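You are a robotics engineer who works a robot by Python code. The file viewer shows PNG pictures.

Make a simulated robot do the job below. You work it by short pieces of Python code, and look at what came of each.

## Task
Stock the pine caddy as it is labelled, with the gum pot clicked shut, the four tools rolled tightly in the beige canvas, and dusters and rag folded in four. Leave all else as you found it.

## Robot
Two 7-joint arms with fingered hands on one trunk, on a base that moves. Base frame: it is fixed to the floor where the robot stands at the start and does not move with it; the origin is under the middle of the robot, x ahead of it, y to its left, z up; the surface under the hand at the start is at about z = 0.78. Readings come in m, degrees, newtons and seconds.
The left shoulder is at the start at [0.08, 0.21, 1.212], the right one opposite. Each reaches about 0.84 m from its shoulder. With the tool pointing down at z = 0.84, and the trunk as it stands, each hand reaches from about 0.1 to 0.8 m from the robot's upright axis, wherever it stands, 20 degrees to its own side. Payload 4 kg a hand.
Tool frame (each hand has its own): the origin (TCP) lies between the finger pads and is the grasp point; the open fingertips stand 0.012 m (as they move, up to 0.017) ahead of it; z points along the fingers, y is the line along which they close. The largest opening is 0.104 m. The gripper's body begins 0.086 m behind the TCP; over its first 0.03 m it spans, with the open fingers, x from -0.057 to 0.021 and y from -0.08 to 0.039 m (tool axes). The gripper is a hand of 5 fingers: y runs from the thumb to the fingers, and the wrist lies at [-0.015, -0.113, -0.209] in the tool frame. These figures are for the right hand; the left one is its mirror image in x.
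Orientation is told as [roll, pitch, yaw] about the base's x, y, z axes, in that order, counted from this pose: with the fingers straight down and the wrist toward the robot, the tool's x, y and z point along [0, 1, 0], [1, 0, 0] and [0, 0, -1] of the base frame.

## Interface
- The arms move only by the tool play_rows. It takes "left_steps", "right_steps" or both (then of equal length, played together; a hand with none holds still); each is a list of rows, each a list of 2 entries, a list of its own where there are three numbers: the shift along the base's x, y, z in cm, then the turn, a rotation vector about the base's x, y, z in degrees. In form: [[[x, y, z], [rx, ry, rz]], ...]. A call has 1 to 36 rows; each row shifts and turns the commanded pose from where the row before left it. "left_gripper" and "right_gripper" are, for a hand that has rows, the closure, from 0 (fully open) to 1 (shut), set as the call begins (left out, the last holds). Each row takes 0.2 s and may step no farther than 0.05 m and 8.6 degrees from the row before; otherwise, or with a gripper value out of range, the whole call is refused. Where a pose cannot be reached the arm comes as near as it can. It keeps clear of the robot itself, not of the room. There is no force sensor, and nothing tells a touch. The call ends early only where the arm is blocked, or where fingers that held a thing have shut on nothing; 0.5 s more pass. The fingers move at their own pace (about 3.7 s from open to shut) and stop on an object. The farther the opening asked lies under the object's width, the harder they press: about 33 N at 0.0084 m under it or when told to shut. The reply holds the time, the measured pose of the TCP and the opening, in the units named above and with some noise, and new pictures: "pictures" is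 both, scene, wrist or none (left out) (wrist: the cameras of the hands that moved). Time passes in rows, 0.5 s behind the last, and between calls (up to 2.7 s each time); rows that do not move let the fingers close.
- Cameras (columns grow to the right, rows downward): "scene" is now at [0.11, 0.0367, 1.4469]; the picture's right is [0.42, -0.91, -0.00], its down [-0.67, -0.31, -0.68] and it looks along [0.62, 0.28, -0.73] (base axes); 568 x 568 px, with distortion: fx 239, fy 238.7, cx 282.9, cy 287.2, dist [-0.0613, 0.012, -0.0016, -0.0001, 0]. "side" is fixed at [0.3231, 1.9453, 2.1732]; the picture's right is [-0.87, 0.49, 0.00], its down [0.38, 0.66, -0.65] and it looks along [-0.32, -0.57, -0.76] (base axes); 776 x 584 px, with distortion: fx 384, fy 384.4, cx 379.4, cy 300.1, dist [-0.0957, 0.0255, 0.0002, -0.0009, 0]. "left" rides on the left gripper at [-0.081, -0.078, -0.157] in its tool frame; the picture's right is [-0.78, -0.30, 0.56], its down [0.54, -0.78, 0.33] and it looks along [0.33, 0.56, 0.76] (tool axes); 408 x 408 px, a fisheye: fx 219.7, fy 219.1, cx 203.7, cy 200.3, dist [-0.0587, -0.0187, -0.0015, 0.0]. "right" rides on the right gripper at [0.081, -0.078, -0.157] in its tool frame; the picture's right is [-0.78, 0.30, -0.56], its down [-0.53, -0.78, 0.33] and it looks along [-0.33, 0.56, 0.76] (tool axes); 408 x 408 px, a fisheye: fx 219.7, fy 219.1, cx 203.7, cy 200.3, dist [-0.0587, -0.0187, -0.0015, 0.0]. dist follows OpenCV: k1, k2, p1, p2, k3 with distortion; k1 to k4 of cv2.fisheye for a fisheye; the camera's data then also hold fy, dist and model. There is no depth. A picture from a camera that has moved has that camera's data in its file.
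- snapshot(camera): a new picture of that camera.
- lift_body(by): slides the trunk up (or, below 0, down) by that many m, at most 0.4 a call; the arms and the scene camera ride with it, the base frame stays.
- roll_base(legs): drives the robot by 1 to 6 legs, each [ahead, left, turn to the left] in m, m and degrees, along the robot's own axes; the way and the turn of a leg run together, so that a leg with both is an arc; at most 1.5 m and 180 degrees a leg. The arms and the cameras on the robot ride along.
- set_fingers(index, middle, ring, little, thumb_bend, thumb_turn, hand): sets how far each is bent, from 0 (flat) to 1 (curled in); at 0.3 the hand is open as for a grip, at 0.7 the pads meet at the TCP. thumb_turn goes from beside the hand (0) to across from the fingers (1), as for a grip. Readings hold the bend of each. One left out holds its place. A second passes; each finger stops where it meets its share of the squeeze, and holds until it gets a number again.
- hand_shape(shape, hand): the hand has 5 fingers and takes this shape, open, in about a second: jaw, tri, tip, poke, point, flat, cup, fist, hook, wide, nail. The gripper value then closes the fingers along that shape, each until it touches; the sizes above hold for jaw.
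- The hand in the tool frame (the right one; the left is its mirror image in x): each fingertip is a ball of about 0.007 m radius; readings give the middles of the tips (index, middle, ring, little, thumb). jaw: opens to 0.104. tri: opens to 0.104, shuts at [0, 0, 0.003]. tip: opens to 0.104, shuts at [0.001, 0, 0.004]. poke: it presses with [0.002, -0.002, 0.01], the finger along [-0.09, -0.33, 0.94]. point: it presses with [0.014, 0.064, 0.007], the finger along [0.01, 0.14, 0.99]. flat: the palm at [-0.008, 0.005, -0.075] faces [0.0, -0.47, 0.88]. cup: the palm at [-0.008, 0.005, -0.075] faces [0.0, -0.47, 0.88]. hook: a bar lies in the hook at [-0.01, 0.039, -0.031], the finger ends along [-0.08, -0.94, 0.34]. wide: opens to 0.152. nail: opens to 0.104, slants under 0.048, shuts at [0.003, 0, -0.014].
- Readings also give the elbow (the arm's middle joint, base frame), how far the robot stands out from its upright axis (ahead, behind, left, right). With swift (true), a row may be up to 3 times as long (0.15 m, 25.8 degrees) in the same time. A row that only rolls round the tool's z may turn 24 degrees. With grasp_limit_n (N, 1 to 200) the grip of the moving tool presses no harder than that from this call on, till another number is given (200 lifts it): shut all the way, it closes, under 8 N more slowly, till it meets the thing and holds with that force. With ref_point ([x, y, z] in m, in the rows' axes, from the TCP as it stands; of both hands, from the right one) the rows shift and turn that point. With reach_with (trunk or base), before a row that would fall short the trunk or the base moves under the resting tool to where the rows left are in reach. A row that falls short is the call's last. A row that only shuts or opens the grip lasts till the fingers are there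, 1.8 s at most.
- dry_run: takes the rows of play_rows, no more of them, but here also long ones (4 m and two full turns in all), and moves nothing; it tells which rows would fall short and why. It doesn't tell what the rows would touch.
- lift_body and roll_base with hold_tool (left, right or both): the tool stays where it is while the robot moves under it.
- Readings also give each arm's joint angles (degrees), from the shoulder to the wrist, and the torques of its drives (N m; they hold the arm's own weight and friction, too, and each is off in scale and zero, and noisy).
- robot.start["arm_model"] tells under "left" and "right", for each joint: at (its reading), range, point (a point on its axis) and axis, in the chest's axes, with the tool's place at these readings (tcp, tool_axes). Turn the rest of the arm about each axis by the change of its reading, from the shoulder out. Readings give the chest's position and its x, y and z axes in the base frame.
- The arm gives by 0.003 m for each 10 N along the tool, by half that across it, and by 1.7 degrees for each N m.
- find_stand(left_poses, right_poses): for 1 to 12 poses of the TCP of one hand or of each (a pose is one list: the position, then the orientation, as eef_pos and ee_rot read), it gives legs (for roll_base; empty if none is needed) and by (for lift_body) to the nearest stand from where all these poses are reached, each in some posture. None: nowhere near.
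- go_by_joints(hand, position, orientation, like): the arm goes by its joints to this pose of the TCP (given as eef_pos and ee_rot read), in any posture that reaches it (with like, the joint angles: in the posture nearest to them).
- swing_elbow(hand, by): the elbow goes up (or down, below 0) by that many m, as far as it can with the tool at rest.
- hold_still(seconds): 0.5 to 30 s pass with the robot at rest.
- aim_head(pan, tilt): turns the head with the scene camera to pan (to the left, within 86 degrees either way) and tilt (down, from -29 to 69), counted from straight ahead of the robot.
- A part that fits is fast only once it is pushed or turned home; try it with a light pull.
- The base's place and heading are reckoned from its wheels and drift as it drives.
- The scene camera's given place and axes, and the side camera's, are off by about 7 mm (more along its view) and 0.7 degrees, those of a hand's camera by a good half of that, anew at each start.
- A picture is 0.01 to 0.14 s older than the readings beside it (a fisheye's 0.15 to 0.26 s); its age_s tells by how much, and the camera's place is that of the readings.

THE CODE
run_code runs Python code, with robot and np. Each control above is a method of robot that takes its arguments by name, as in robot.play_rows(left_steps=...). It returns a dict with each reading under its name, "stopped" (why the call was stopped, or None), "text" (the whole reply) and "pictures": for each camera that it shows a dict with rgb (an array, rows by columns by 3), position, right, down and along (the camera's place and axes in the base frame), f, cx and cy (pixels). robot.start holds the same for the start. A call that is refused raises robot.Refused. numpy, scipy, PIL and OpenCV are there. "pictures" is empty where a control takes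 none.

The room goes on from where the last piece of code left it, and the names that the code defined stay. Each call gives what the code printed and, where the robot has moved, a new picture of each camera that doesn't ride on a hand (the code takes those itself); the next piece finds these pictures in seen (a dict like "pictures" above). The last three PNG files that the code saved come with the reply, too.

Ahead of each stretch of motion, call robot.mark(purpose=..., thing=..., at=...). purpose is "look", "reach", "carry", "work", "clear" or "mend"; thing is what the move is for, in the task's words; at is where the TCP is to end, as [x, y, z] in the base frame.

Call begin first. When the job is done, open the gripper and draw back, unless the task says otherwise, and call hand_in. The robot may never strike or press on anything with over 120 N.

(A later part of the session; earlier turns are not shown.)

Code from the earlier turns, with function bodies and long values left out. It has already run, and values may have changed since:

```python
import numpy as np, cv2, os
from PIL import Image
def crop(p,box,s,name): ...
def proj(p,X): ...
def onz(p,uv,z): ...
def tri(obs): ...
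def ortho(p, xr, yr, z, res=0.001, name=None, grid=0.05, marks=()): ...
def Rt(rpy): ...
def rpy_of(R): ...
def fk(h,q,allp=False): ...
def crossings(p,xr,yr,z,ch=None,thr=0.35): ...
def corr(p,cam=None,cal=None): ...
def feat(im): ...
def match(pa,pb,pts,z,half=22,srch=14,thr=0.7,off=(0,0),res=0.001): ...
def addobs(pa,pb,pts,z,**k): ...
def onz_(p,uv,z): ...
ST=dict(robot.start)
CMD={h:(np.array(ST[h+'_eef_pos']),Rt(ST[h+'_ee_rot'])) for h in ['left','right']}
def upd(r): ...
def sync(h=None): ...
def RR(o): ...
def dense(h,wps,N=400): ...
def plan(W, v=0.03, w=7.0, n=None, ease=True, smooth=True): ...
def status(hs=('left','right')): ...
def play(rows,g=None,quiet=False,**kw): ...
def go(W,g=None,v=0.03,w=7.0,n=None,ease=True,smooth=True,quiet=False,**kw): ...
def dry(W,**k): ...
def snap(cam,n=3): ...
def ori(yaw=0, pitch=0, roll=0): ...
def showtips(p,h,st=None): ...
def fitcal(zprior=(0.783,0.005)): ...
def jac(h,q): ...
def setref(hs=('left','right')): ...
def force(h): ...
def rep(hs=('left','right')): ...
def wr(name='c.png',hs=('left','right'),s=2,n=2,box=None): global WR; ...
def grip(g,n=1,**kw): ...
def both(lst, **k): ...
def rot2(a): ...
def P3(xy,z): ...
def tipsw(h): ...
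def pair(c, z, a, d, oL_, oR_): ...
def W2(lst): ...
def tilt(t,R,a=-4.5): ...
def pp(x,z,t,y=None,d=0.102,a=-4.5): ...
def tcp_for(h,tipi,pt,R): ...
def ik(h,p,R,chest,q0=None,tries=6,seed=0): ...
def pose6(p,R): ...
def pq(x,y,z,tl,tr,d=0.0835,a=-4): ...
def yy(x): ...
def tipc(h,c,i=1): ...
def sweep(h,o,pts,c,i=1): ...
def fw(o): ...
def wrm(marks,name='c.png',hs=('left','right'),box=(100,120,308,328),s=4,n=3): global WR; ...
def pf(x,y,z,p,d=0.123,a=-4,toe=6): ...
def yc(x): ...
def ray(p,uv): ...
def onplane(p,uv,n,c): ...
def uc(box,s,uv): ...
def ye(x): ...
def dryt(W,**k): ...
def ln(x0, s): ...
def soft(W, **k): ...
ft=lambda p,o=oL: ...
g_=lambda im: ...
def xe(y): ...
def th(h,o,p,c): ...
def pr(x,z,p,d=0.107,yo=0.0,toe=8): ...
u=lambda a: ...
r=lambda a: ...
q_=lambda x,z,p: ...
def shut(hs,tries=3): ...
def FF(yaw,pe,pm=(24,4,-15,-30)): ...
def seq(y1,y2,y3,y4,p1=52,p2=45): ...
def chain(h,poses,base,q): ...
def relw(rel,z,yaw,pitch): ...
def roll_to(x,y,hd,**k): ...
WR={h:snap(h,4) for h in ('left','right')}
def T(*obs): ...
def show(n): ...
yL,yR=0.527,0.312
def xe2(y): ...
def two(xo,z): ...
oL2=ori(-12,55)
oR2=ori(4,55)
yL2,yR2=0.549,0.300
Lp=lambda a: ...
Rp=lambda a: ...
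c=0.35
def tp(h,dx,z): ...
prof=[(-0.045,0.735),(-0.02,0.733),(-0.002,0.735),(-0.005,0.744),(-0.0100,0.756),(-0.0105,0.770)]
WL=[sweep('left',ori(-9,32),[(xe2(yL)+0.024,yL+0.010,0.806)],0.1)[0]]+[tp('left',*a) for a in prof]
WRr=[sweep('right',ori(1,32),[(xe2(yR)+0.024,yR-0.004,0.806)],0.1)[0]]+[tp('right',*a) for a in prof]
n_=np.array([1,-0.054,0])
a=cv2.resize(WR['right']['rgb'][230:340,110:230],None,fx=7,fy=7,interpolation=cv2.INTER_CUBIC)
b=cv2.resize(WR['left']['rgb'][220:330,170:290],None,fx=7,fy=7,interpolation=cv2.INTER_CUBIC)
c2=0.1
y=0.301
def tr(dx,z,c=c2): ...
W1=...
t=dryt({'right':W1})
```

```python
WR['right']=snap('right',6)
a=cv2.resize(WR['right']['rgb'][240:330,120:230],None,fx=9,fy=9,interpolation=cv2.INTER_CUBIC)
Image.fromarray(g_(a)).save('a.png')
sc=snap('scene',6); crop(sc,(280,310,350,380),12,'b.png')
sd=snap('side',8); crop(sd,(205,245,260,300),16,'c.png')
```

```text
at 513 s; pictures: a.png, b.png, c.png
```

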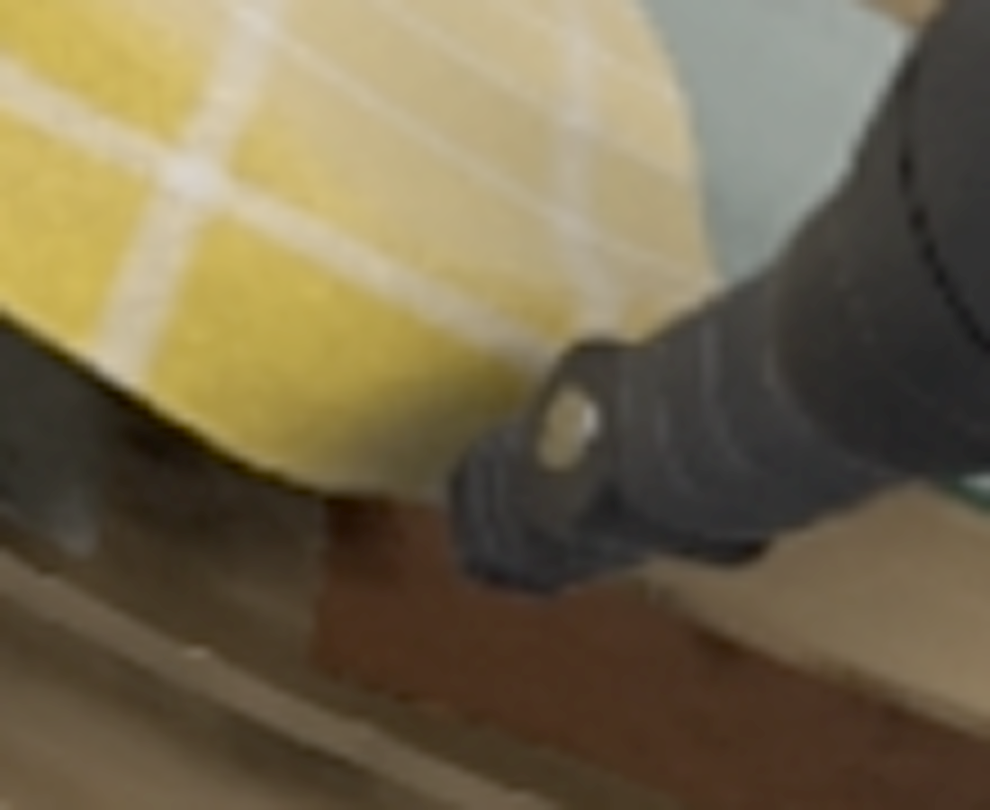

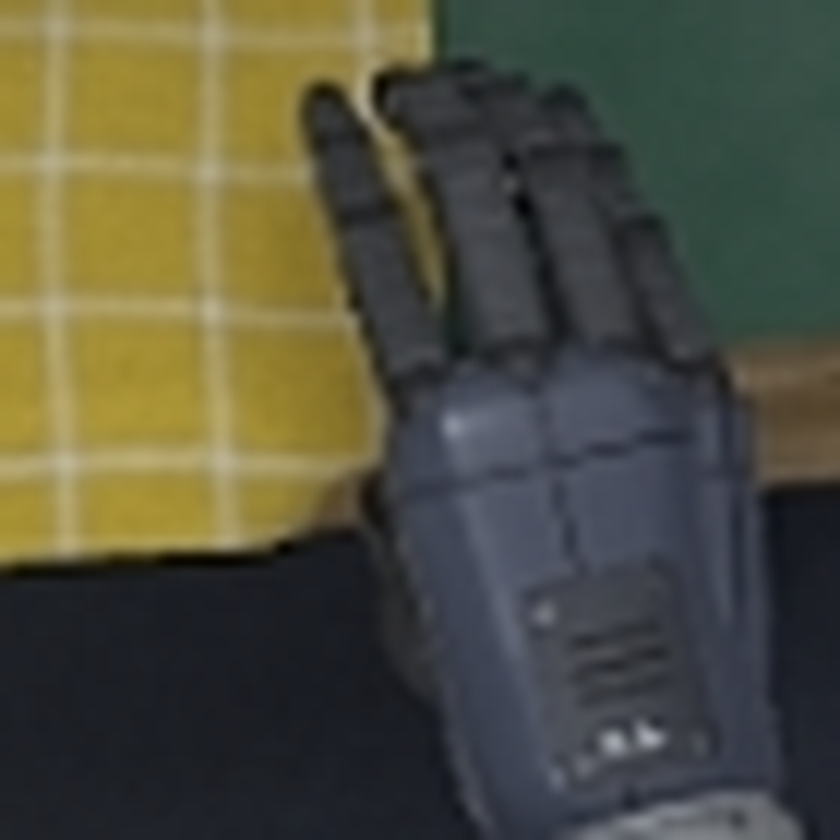

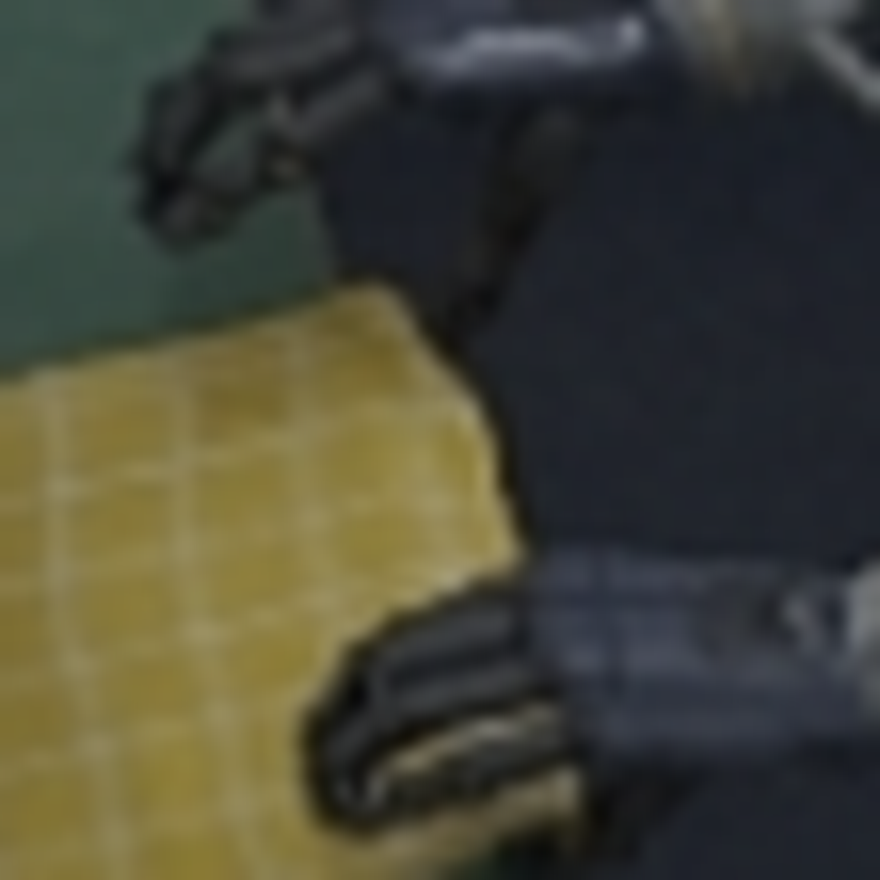

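```python
def tr(dx,z,p,c=0.1): return th('right',ori(4,p),(xe2(y)+dx,y,z),c)
W1=[tr(-0.034,0.762,62),tr(-0.044,0.755,70)]
W2_=[tr(-0.04,0.71,70),tr(-0.02,0.70,70),tr(0.008,0.703,70),tr(0.004,0.728,70),tr(-0.012,0.742,68),tr(-0.022,0.760,64),tr(-0.024,0.780,58)]
print(dryt({'right':W1+W2_}))
t=dryt({'right':W1}); print(t)
if t.startswith('every'):
    go({'right':W1},v=0.008,w=5)
    wr('c.png')
    a=cv2.resize(WR['right']['rgb'][230:340,110:230],None,fx=8,fy=8,interpolation=cv2.INTER_CUBIC)
    Image.fromarray(g_(a)).save('a.png')
```

```text
every row is in reach
every row is in reach
right pos [0.2992, 0.303, 0.808] rot [0.4, -70.0, 3.5] gap 0.0947 err mm [-0.6  0.9  0.9] q [-71.2, -32.6, 0.9, 77.9, -121.1, -83.5, 140.9] tq [0.26, -2.01, 0.66, 4.71, -0.79, -1.03, -0.04]
at 515 s; pictures: scene, side, c.png, a.png
```

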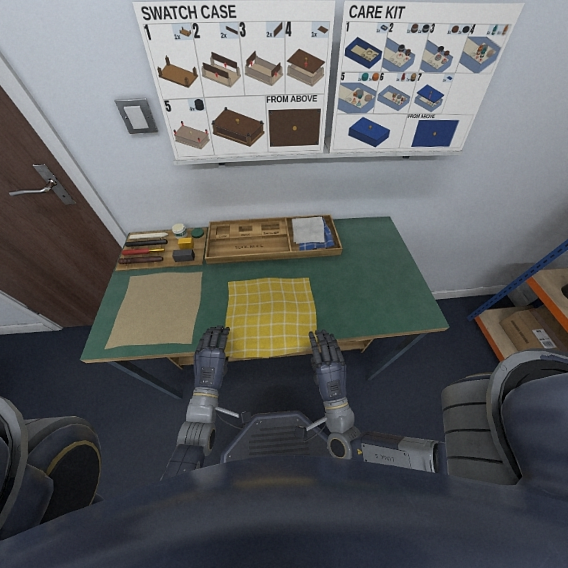

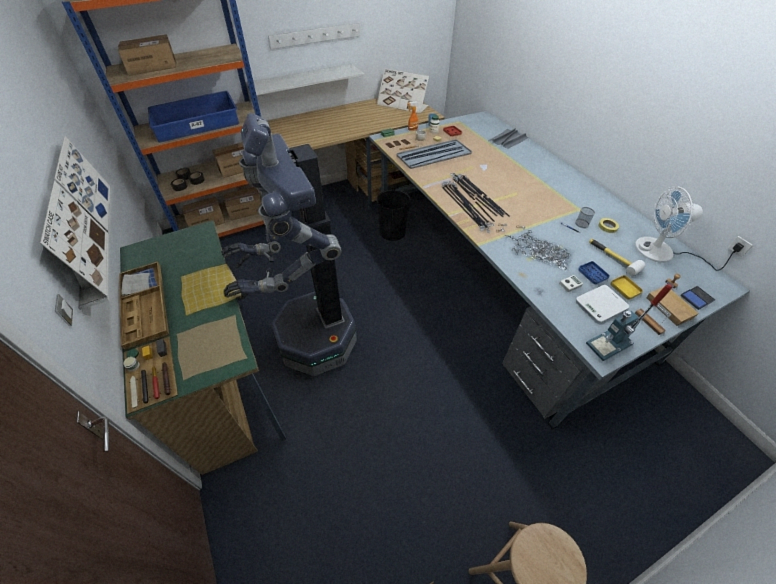

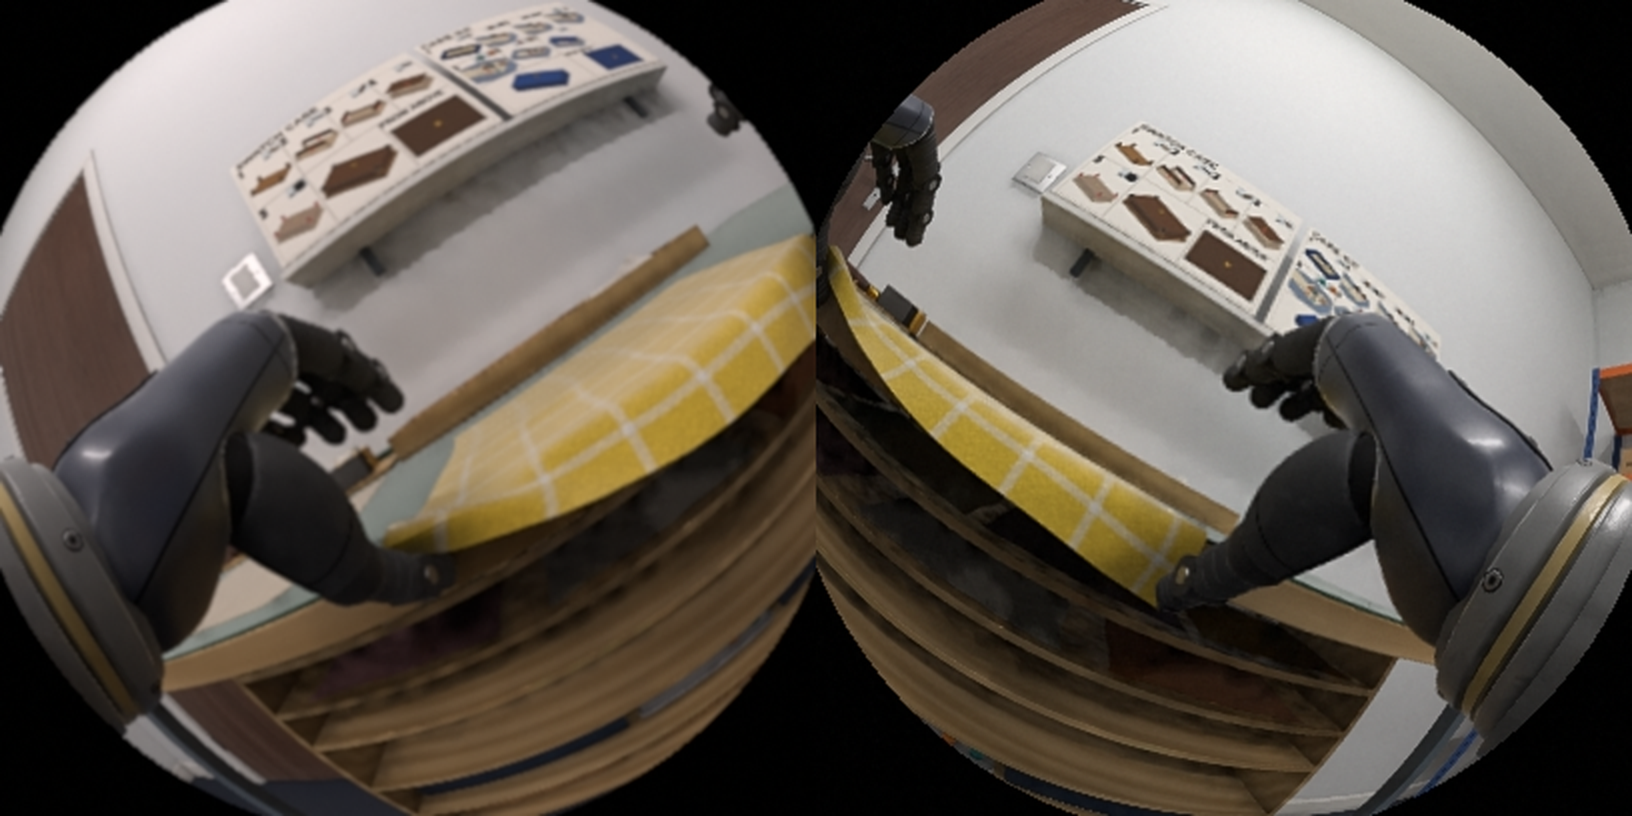

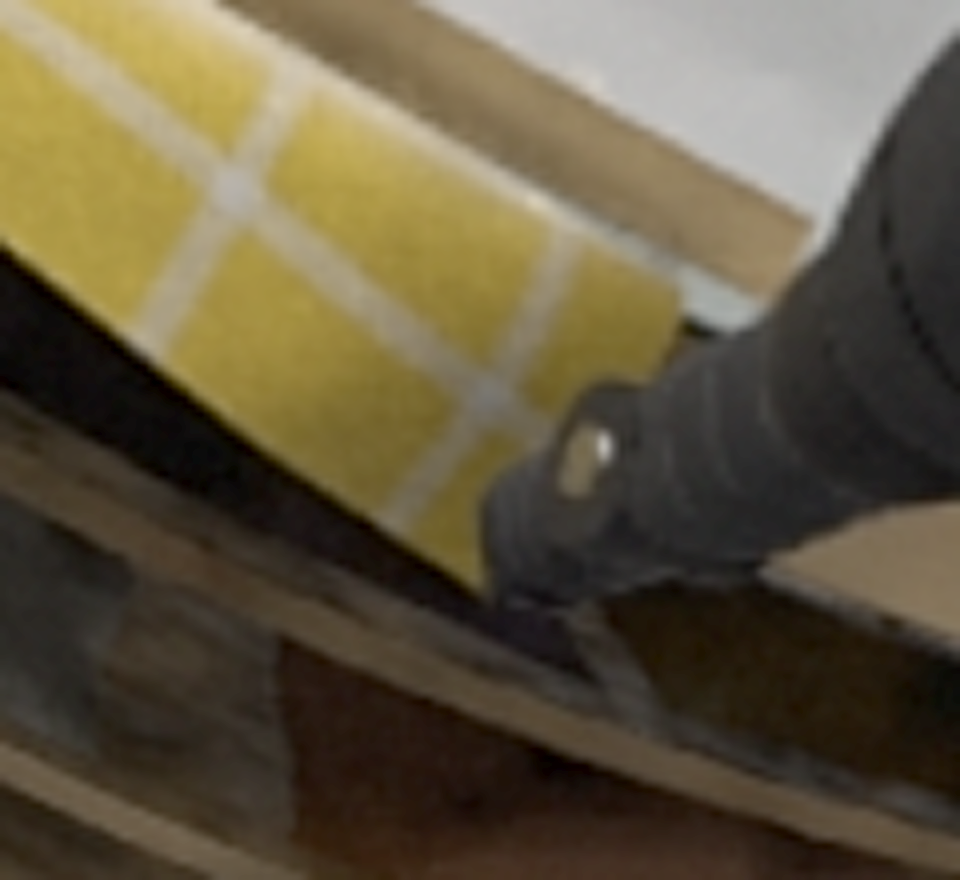

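```python
u_=lambda a:uc((110,230),8,a)
for dx in (-0.024,-0.016,-0.008,0.0):
    P=[onplane(WR['right'],u_(a),n_,0.327-0.054*0.28+dx) for a in [(490,600),(395,528),(148,348),(487,400),(232,192)]]
    print(dx,P,np.round([np.linalg.norm(P[0]-P[1]),np.linalg.norm(P[1]-P[2]),np.linalg.norm(P[3]-P[4]),np.linalg.norm(P[3]-P[1])],4))
print(tri([(WR['right'],u_((148,348))),(WR['left'],Lp((783,378)))]), tri([(WR['right'],Rp((1000,495))),(WR['left'],Lp((735,422)))]), tri([(WR['right'],Rp((1000,495))),(WR['left'],Lp((783,378)))]))
print(np.round(tipsw('right'),4))
```

```text
-0.024 [array([0.3038, 0.2956, 0.7383]), array([0.3046, 0.3097, 0.7416]), array([0.3064, 0.3436, 0.7474]), array([0.3045, 0.3076, 0.7604]), array([0.3064, 0.3436, 0.7678])] [0.0145 0.0344 0.0368 0.0189]
-0.016 [array([0.3117, 0.2924, 0.7362]), array([0.3125, 0.307 , 0.7397]), array([0.3144, 0.3424, 0.7457]), array([0.3123, 0.3048, 0.7593]), array([0.3144, 0.3424, 0.7669])] [0.015  0.036  0.0384 0.0197]
-0.008 [array([0.3195, 0.2892, 0.7341]), array([0.3203, 0.3044, 0.7377]), array([0.3223, 0.3412, 0.744 ]), array([0.3202, 0.3021, 0.7581]), array([0.3223, 0.3412, 0.7661])] [0.0156 0.0374 0.04   0.0205]
0.0 [array([0.3273, 0.2859, 0.732 ]), array([0.3282, 0.3018, 0.7358]), array([0.3302, 0.34  , 0.7423]), array([0.328 , 0.2994, 0.757 ]), array([0.3302, 0.34  , 0.7653])] [0.0164 0.0388 0.0415 0.0213]
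(array([0.3591, 0.3388, 0.7293]), [array([-5.1,  3.6]), array([-1. , -6.6])]) (array([0.3597, 0.3884, 0.734 ]), [array([-5. ,  3.3]), array([-0.8, -7. ])]) (array([0.3107, 0.3826, 0.7498]), [array([-0.2,  0.2]), array([-0.1, -0.3])])
[[0.3205 0.3107 0.8567]
 [0.3216 0.2933 0.8574]
 [0.32   0.2756 0.8579]
 [0.3053 0.2593 0.8641]
 [0.2825 0.3021 0.755 ]]
at 515 s; pictures: none, as the robot has not moved
```

```python
y=0.303
W1=[tr(-0.040,0.715,72),tr(-0.02,0.704,72),tr(0.012,0.705,72),tr(0.012,0.718,72),tr(0.0,0.722,72),tr(-0.014,0.732,71),tr(-0.024,0.745,69),tr(-0.027,0.762,66)]
t=dryt({'right':W1}); print(t)
if t.startswith('every'):
    robot.mark(purpose='reach',thing='yellow duster',at=list(map(float,W1[-1][0])))
    go({'right':W1},v=0.011,w=5)
    wr('c.png')
    a=cv2.resize(WR['right']['rgb'][230:340,110:230],None,fx=8,fy=8,interpolation=cv2.INTER_CUBIC)
    Image.fromarray(g_(a)).save('a.png')
```

```text
every row is in reach
right pos [0.3204, 0.305, 0.8136] rot [-0.1, -66.2, 4.3] gap 0.0947 err mm [-0.1  0.7  0.8] q [-71.5, -33.8, 4.6, 83.4, -118.8, -75.2, 138.4] tq [-0.32, -2.35, 1.03, 4.65, -0.88, -1.13, 0.01]
at 519 s; pictures: scene, side, c.png, a.png
```

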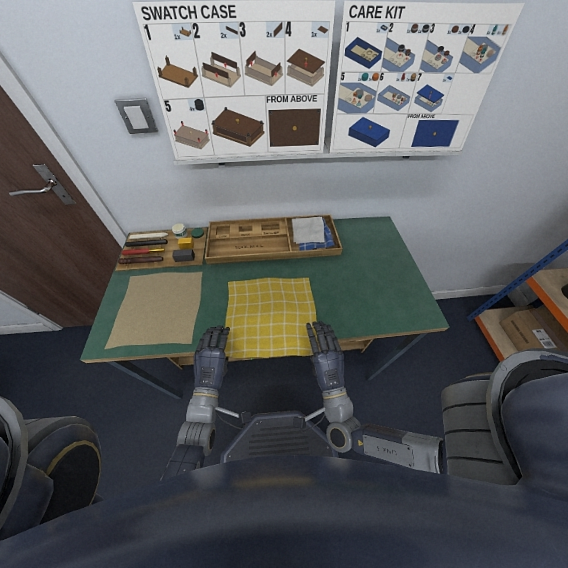

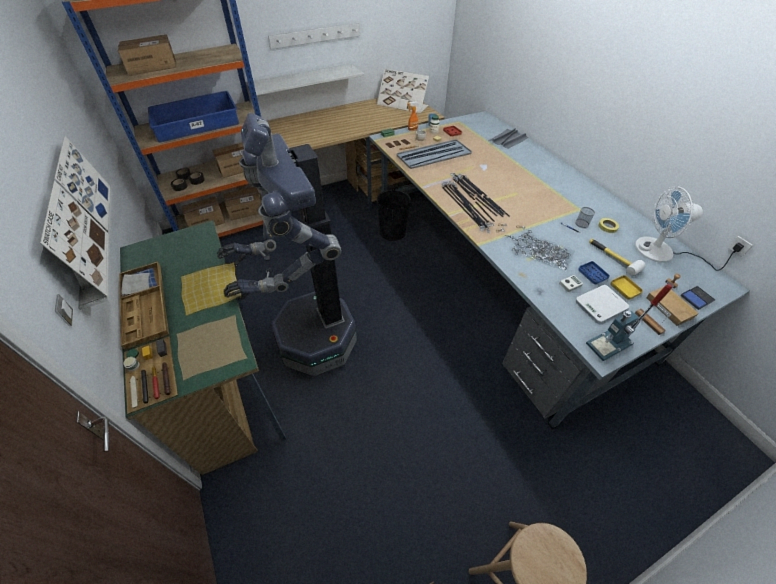

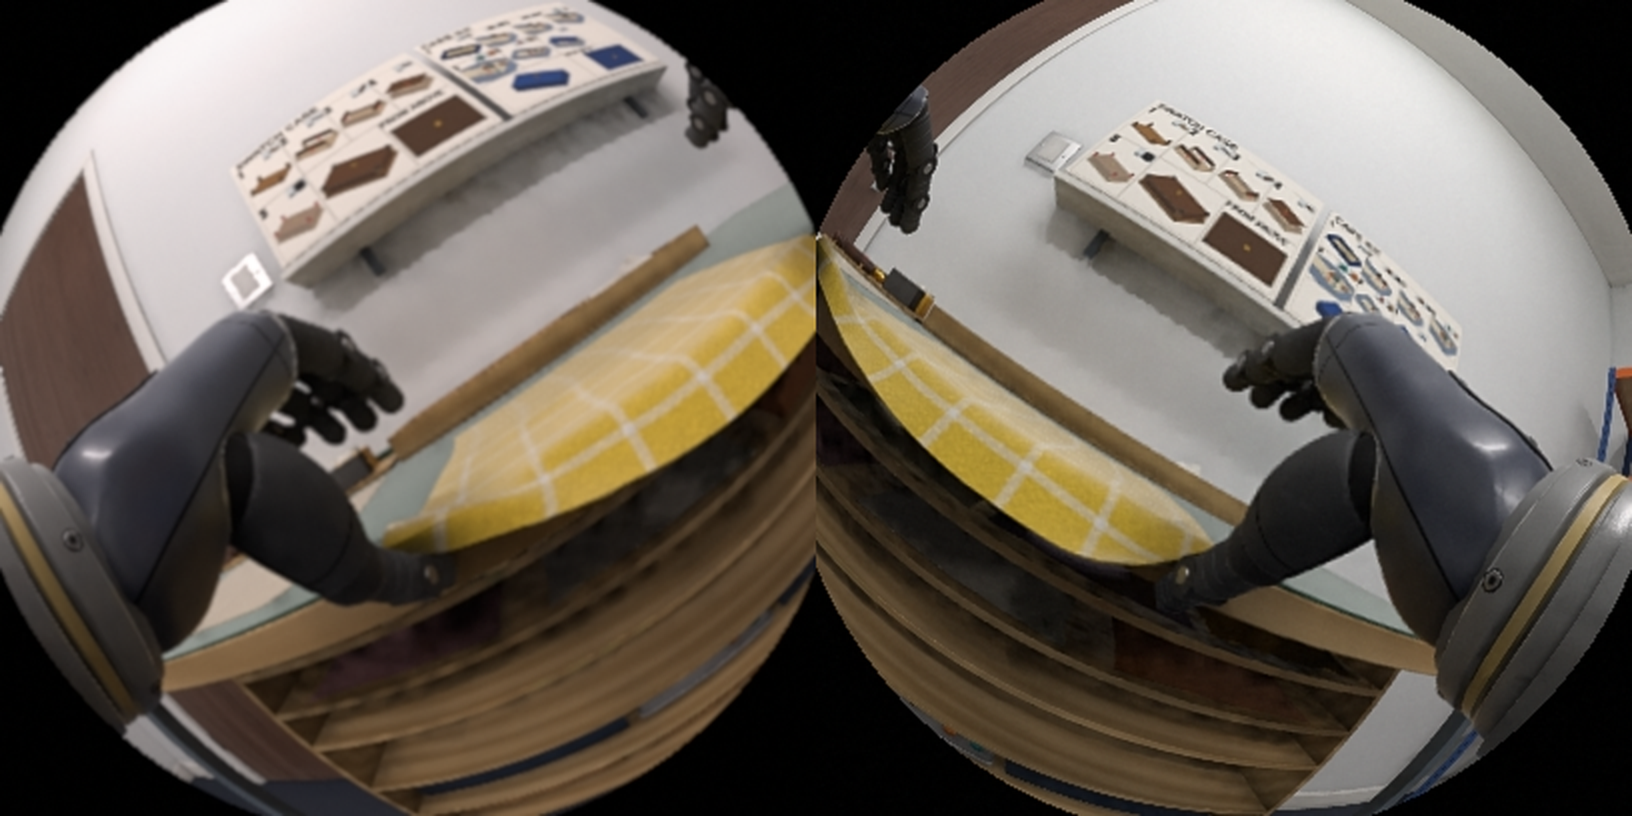

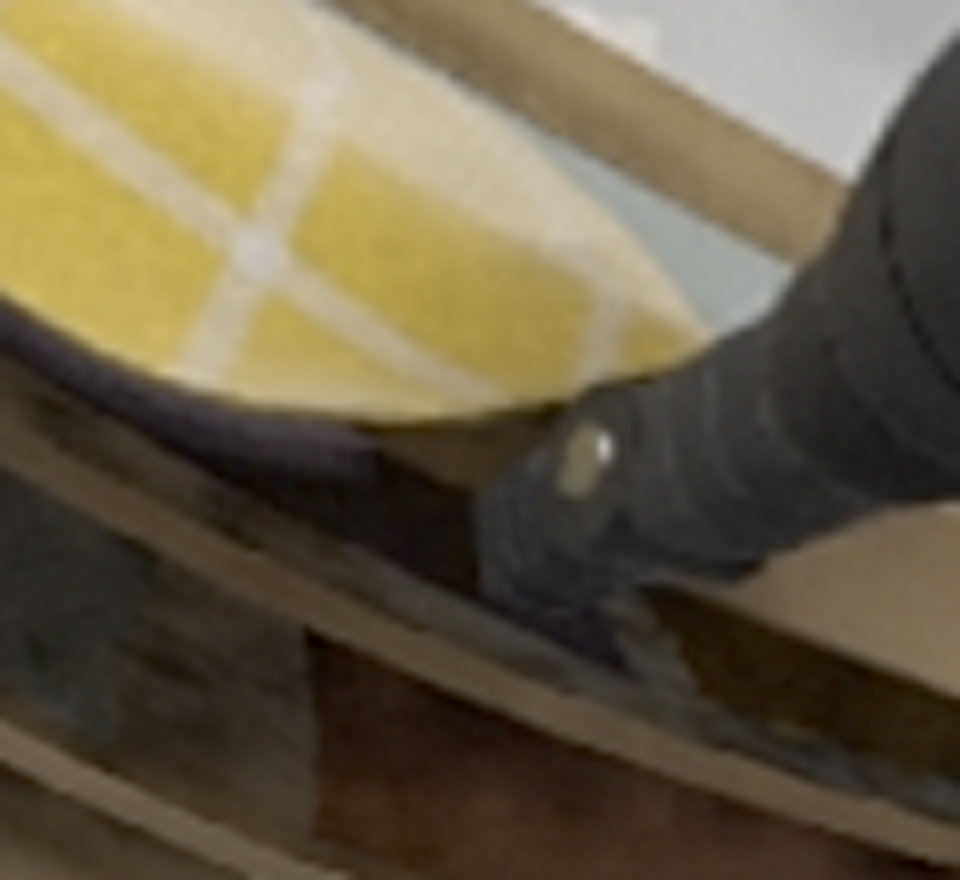

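```python
W={'left':[th('left',oL2,(xe2(yL2)-0.0105,yL2,0.781),0.5)],'right':[th('right',ori(4,60),(xe2(y)-0.025,y-0.002,0.779),0.5)]}
soft(W,g={'left':0.5,'right':0.5},n=7,quiet=True); rep()
shut(['left','right']); rep()
wr('c.png')
```

```text
l cmd z 0.8102 err [-0.9 -0.4  0.4] F [ 0.8 -1.3 -0.2] gap 0.0515 tipz [  4.2   3.7   0.8 -12.    3.1] tipy [ 32.9  33.3  33.1  36.1 -33.8]
r cmd z 0.8095 err [-0.2  0.7  1.4] F [ 8.3  5.5 -2.6] gap 0.0511 tipz [  3.7   4.1   0.7 -11.4   2.8] tipy [ 33.7  33.   34.3  35.8 -33.7]
tip gap [0.0096 0.0091]
l cmd z 0.8102 err [-0.9 -0.4  0.3] F [-0.  -1.1  0.2] gap 0.0 tipz [  4.9   4.7  -0.6 -12.    4.2] tipy [ 1.9 -0.4  0.4  2.7 -8.9]
r cmd z 0.8095 err [-0.2  0.9  1.5] F [ 7.3  5.  -2.7] gap 0.0 tipz [  4.3   4.8   0.4 -12.6   4.6] tipy [ 3.   0.9 -0.3  1.8 -7.1]
at 525 s; pictures: scene, side, c.png
```

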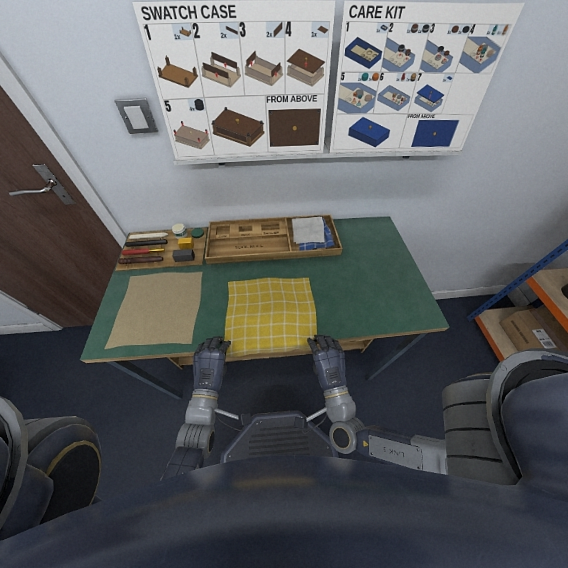

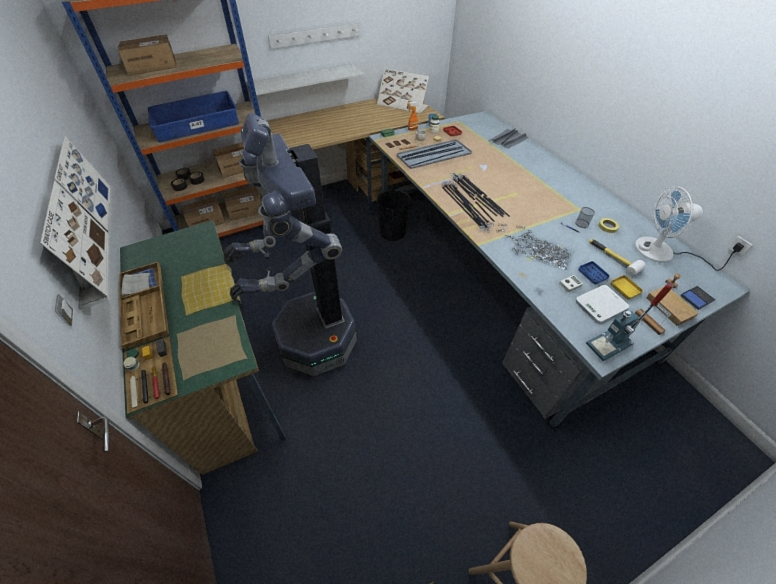

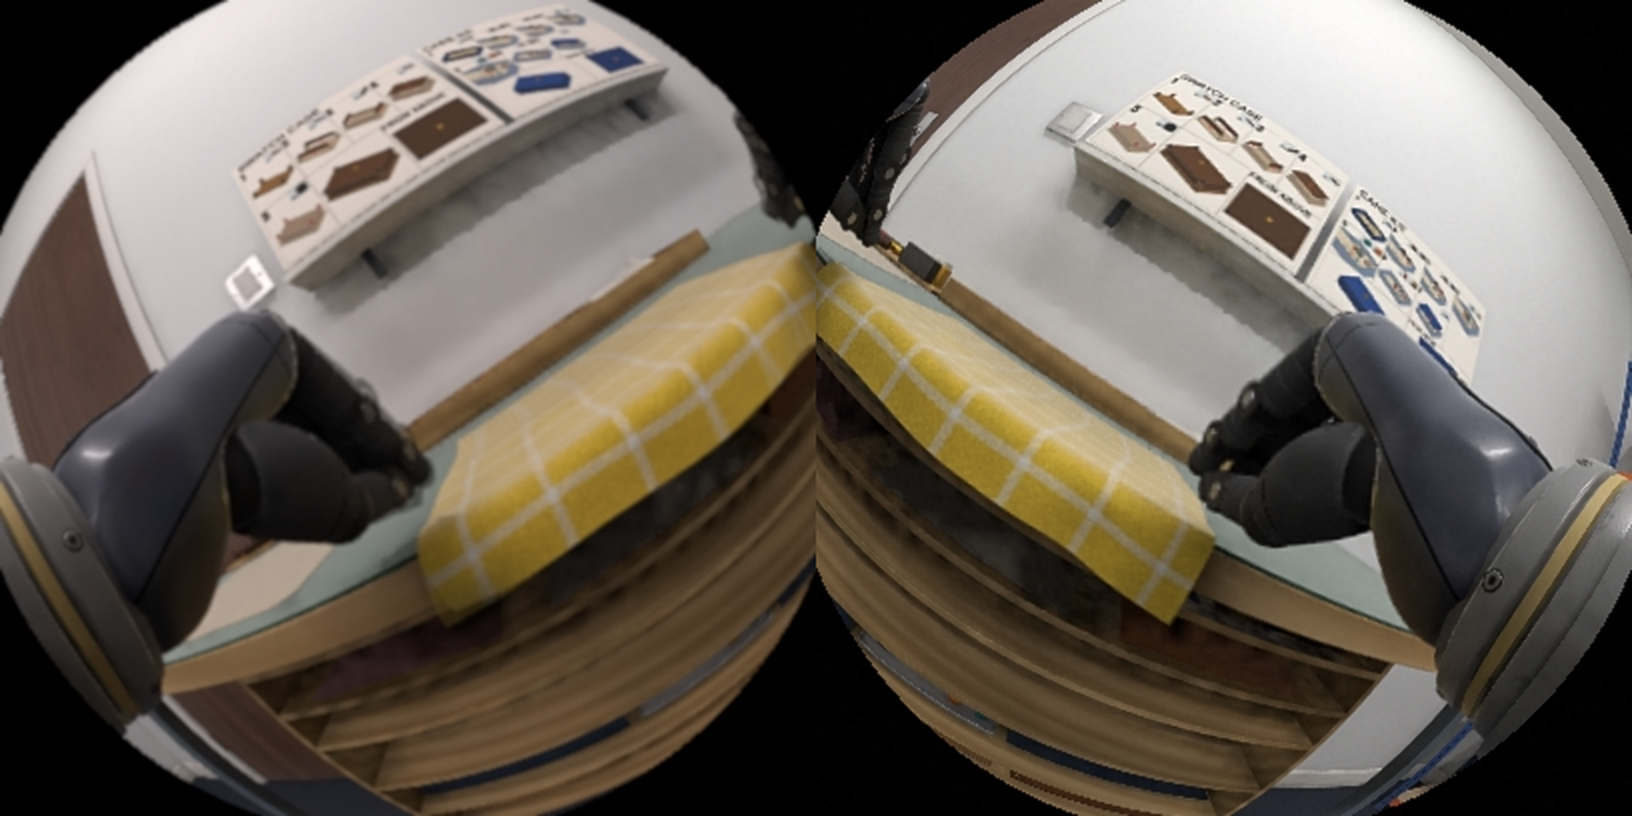

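```python
for h,pts in (('left',[Lp(a) for a in [(446,627),(488,598),(577,542),(656,488),(727,430)]]),('right',[Rp(a) for a in [(1171,624),(1142,606),(1072,552),(1000,501),(932,450)]])):
    for dx in (-0.014,-0.006):
        P=[onplane(WR[h],a,n_,0.327-0.054*0.28+dx) for a in pts]; print(h,dx,P,np.round(np.linalg.norm(np.diff(P,axis=0),axis=1),4))
print(tri([(WR['left'],Lp((727,430))),(WR['right'],Rp((932,450)))]))
sc=snap('scene',4); ortho(sc,(0.24,0.70),(0.2,0.66),0.783,res=0.0005,name='a.png',grid=0.02)
```

```text
left -0.014 [array([0.3283, 0.5638, 0.7466]), array([0.3271, 0.5408, 0.7504]), array([0.3248, 0.4982, 0.7521]), array([0.3227, 0.4595, 0.7514]), array([0.3204, 0.4177, 0.7503])] [0.0233 0.0427 0.0388 0.0419]
left -0.006 [array([0.3365, 0.5669, 0.7423]), array([0.3352, 0.5428, 0.7463]), array([0.3328, 0.498 , 0.748 ]), array([0.3306, 0.4574, 0.7472]), array([0.3282, 0.4135, 0.7461])] [0.0245 0.0449 0.0407 0.044 ]
right -0.014 [array([0.3132, 0.2832, 0.7352]), array([0.3141, 0.3005, 0.7378]), array([0.3163, 0.3412, 0.7459]), array([0.3184, 0.3802, 0.7484]), array([0.3206, 0.4202, 0.7486])] [0.0175 0.0416 0.0391 0.0401]
right -0.006 [array([0.321 , 0.2793, 0.7315]), array([0.3219, 0.2974, 0.7341]), array([0.3242, 0.3399, 0.7427]), array([0.3264, 0.3806, 0.7453]), array([0.3287, 0.4224, 0.7455])] [0.0183 0.0434 0.0408 0.0419]
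(array([0.3176, 0.4192, 0.7507]), [array([0.4, 1. ]), array([ 0.6, -0.8])])
at 525 s; pictures: a.png
```

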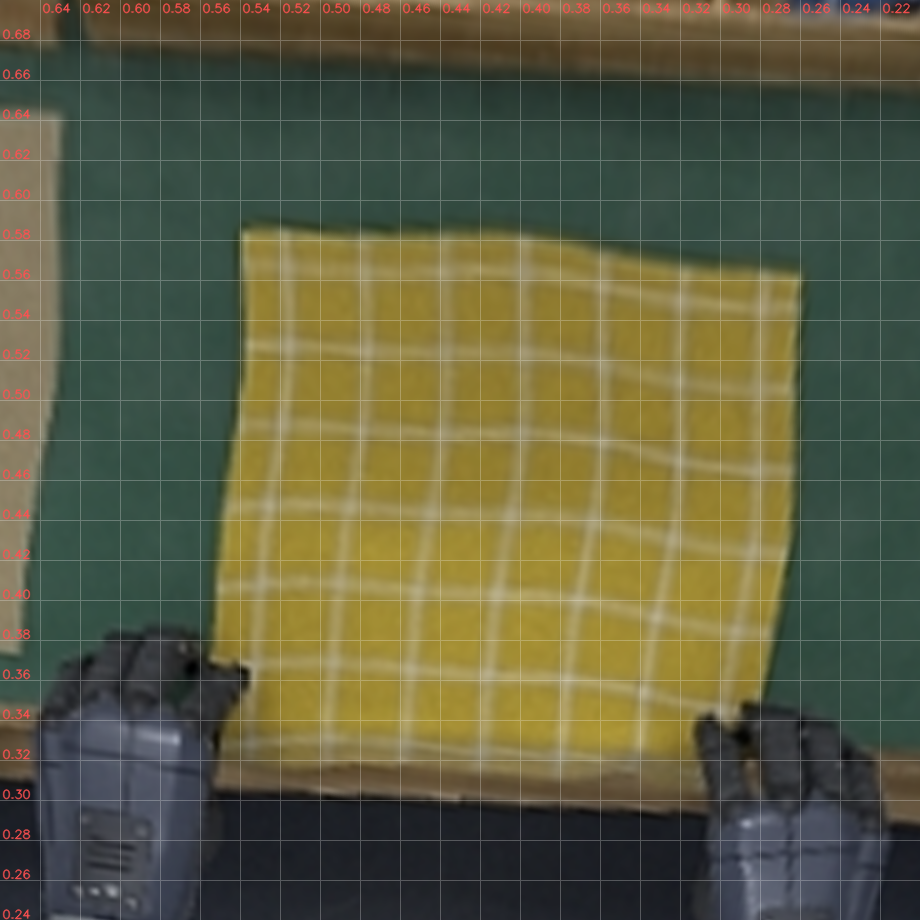

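```python
YY={'left':0.530,'right':0.311}; YW_={'left':-10,'right':3}
def tq(h,dx,z,p,c): return th(h,ori(YW_[h],p),(xe2(YY[h])+dx,YY[h],z),c)
c=0.15
SL=[((0.315,0.543,0.808),ori(-11,60))]+[tq('left',*a,c) for a in [(-0.048,0.745,68),(-0.04,0.722,70),(-0.02,0.716,70),(0.005,0.717,70),(0.004,0.733,70)]]
SR=[((0.293,0.305,0.806),ori(4,64))]+[tq('right',*a,c) for a in [(-0.050,0.742,70),(-0.04,0.712,72),(-0.02,0.705,72),(0.009,0.706,72),(0.007,0.721,72)]]
TL=[tq('left',-0.007,0.742,70,0.3),tq('left',-0.013,0.751,69,0.45),tq('left',-0.016,0.759,68,0.6)]
TR=[tq('right',-0.009,0.730,71,0.3),tq('right',-0.021,0.743,70,0.45),tq('right',-0.026,0.757,68,0.6)]
t=dryt({'left':SL+TL,'right':SR+TR}); print(t)
if t.startswith('every'):
    robot.mark(purpose='mend',thing='yellow duster',at=list(map(float,TR[-1][0])))
    go({'left':SL[:1],'right':SR[:1]},n=3,quiet=True)
    soft({'left':SL[1:],'right':SR[1:]},g={'left':c,'right':c},n=24,quiet=True); rep()
    wr('c.png')
```

```text
every row is in reach
l cmd z 0.7826 err [-0.2 -0.5  0.3] F [-1.8  0.   0.6] gap 0.0922 tipz [  5.4   4.1   0.  -14.5   2.9] tipy [ 46.9  51.   52.2  50.  -53.1]
r cmd z 0.7711 err [-0.4  1.1  0.9] F [ 5.5  3.7 -2.6] gap 0.0864 tipz [  3.3   2.8   0.2 -15.    2.5] tipy [ 50.6  50.9  51.7  47.9 -51.7]
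at 532 s; pictures: scene, side, c.png
```

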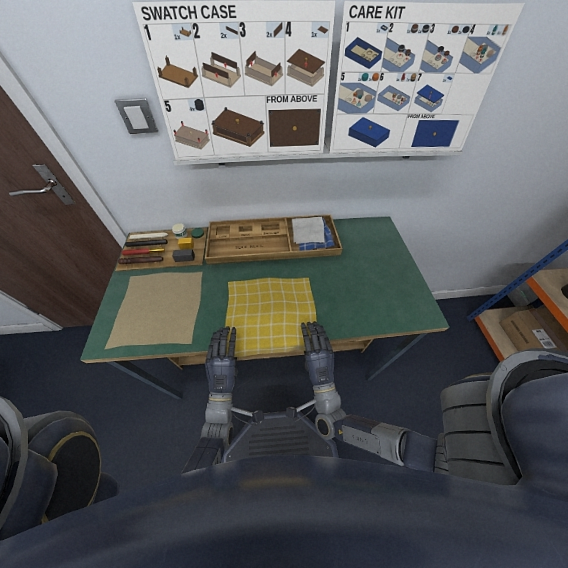

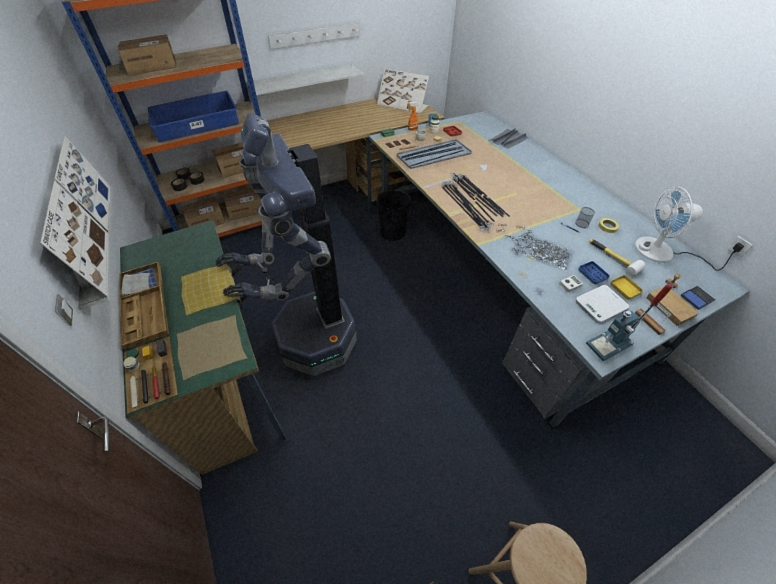

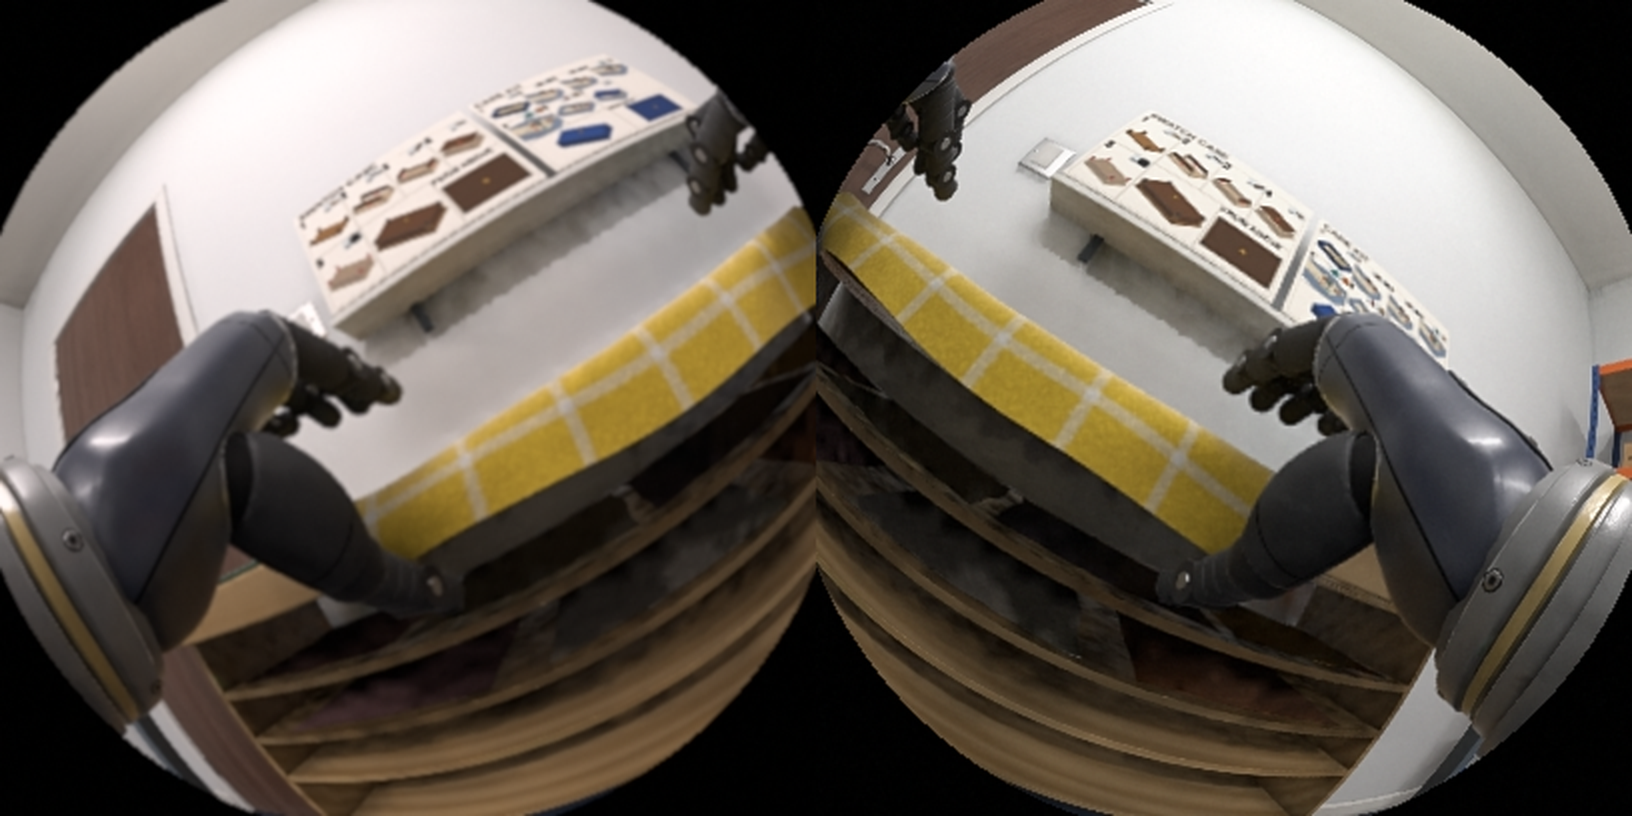

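```python
soft({'left':TL,'right':TR},g={'left':0.6,'right':0.6},n=9,ease=False,quiet=True); rep()
for h in CMD: print(np.round(tipsw(h)[4]-[xe2(YY[h]),0,0],4))
wr('c.png')
```

```text
l cmd z 0.7864 err [ 0.2 -0.5  0.3] F [ 0.3 -0.4  0.8] gap 0.041 tipz [  4.    3.6   0.3 -12.5   2.6] tipy [ 28.2  26.9  28.   30.7 -29.5]
r cmd z 0.7844 err [-0.8  1.3  0.6] F [ 5.8  3.8 -2.4] gap 0.0436 tipz [  4.1   4.3  -0.1 -11.8   2.6] tipy [ 28.1  27.8  27.9  29.6 -28.5]
[-0.0165  0.5294  0.7583]
[-0.0272  0.3134  0.7576]
at 534 s; pictures: scene, side, c.png
```

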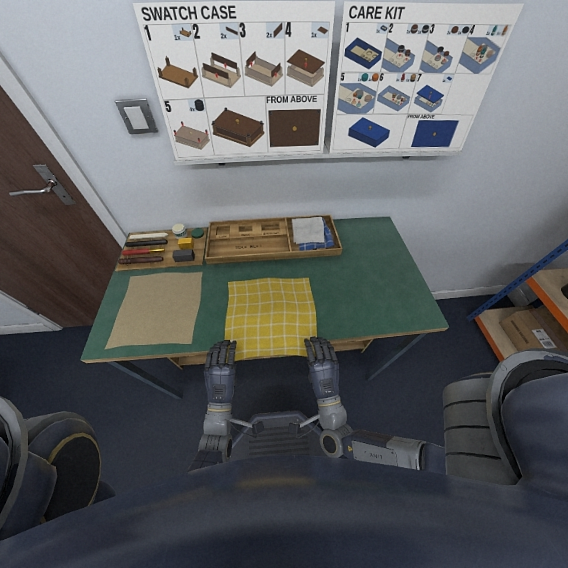

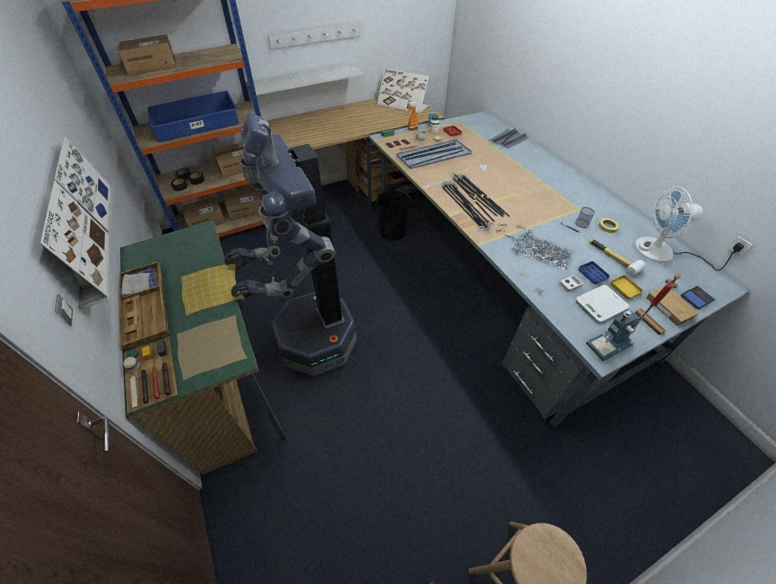

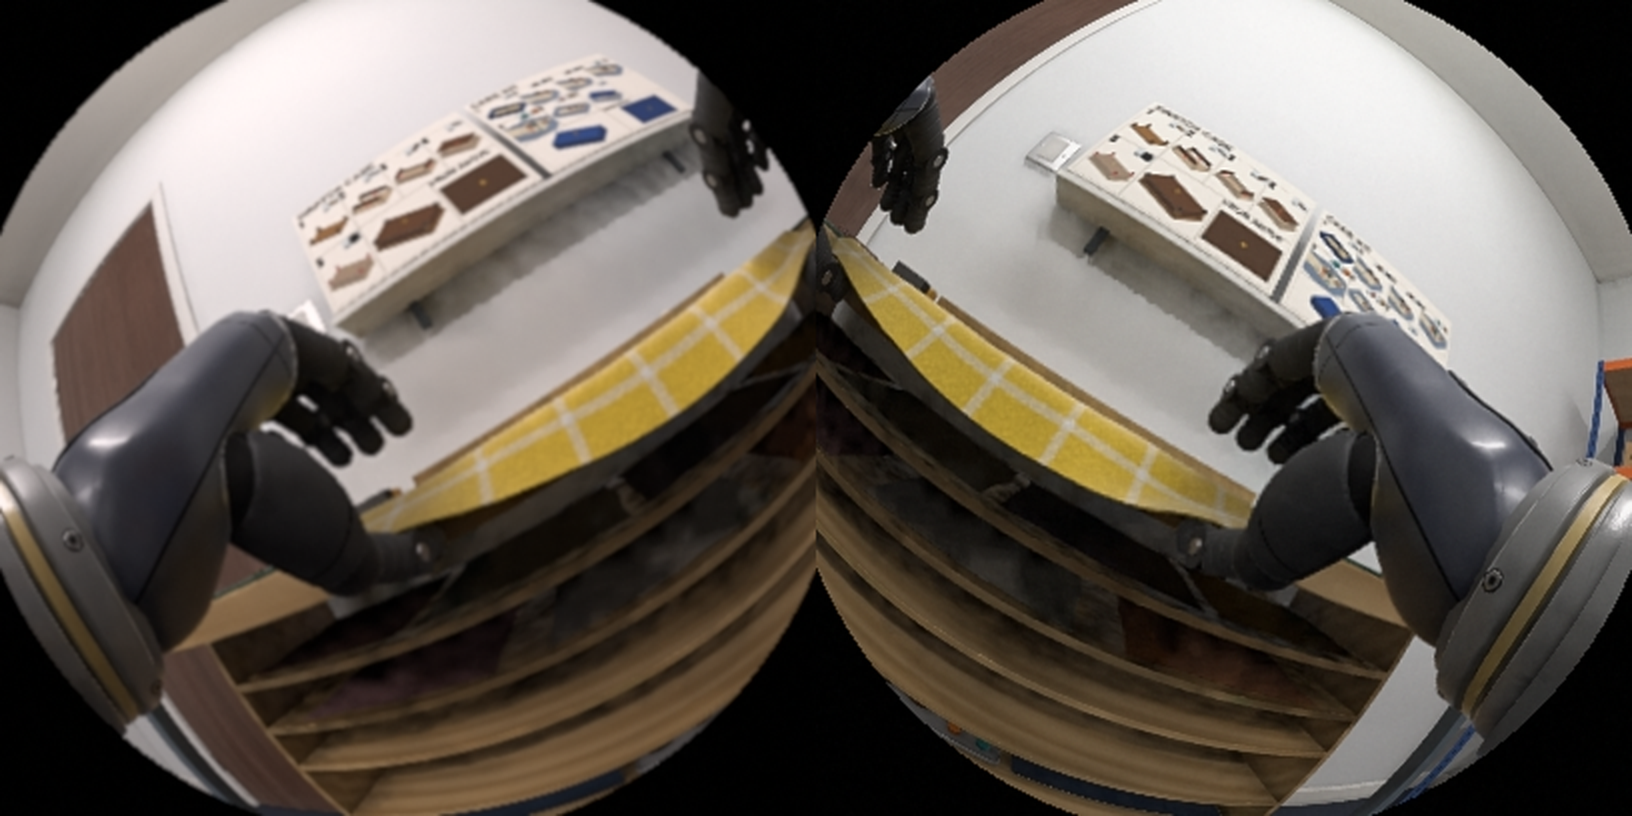

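```python
soft({'left':[(CMD['left'][0]+[-0.005,0,0.0],None)],'right':[(CMD['right'][0]+[-0.004,0,0.0],None)]},g={'left':1.0,'right':1.0},n=8,ease=False,quiet=True); rep()
d=[np.array(ST[h+'_fingertips'])[:2,1].mean()-ST[h+'_fingertips'][4][1] for h in CMD]; print(d)
if max(d)>0.0175: shut(['left','right'])
wr('c.png')
```

```text
l cmd z 0.7864 err [ 0.4 -0.2  0. ] F [ 0.8 -0.4  1.1] gap 0.0 tipz [  4.6   3.5  -0.1 -12.    3.2] tipy [ 2.7 -1.1 -0.4  1.7 -5.9]
r cmd z 0.7844 err [-0.5  0.9  1. ] F [ 7.2  4.6 -2.6] gap 0.0 tipz [  4.1   3.6  -0.3 -12.2   2.8] tipy [ 3.4 -0.2  0.5  0.9 -4.9]
[np.float64(0.0067), np.float64(0.0065)]
at 539 s; pictures: scene, side, c.png
```

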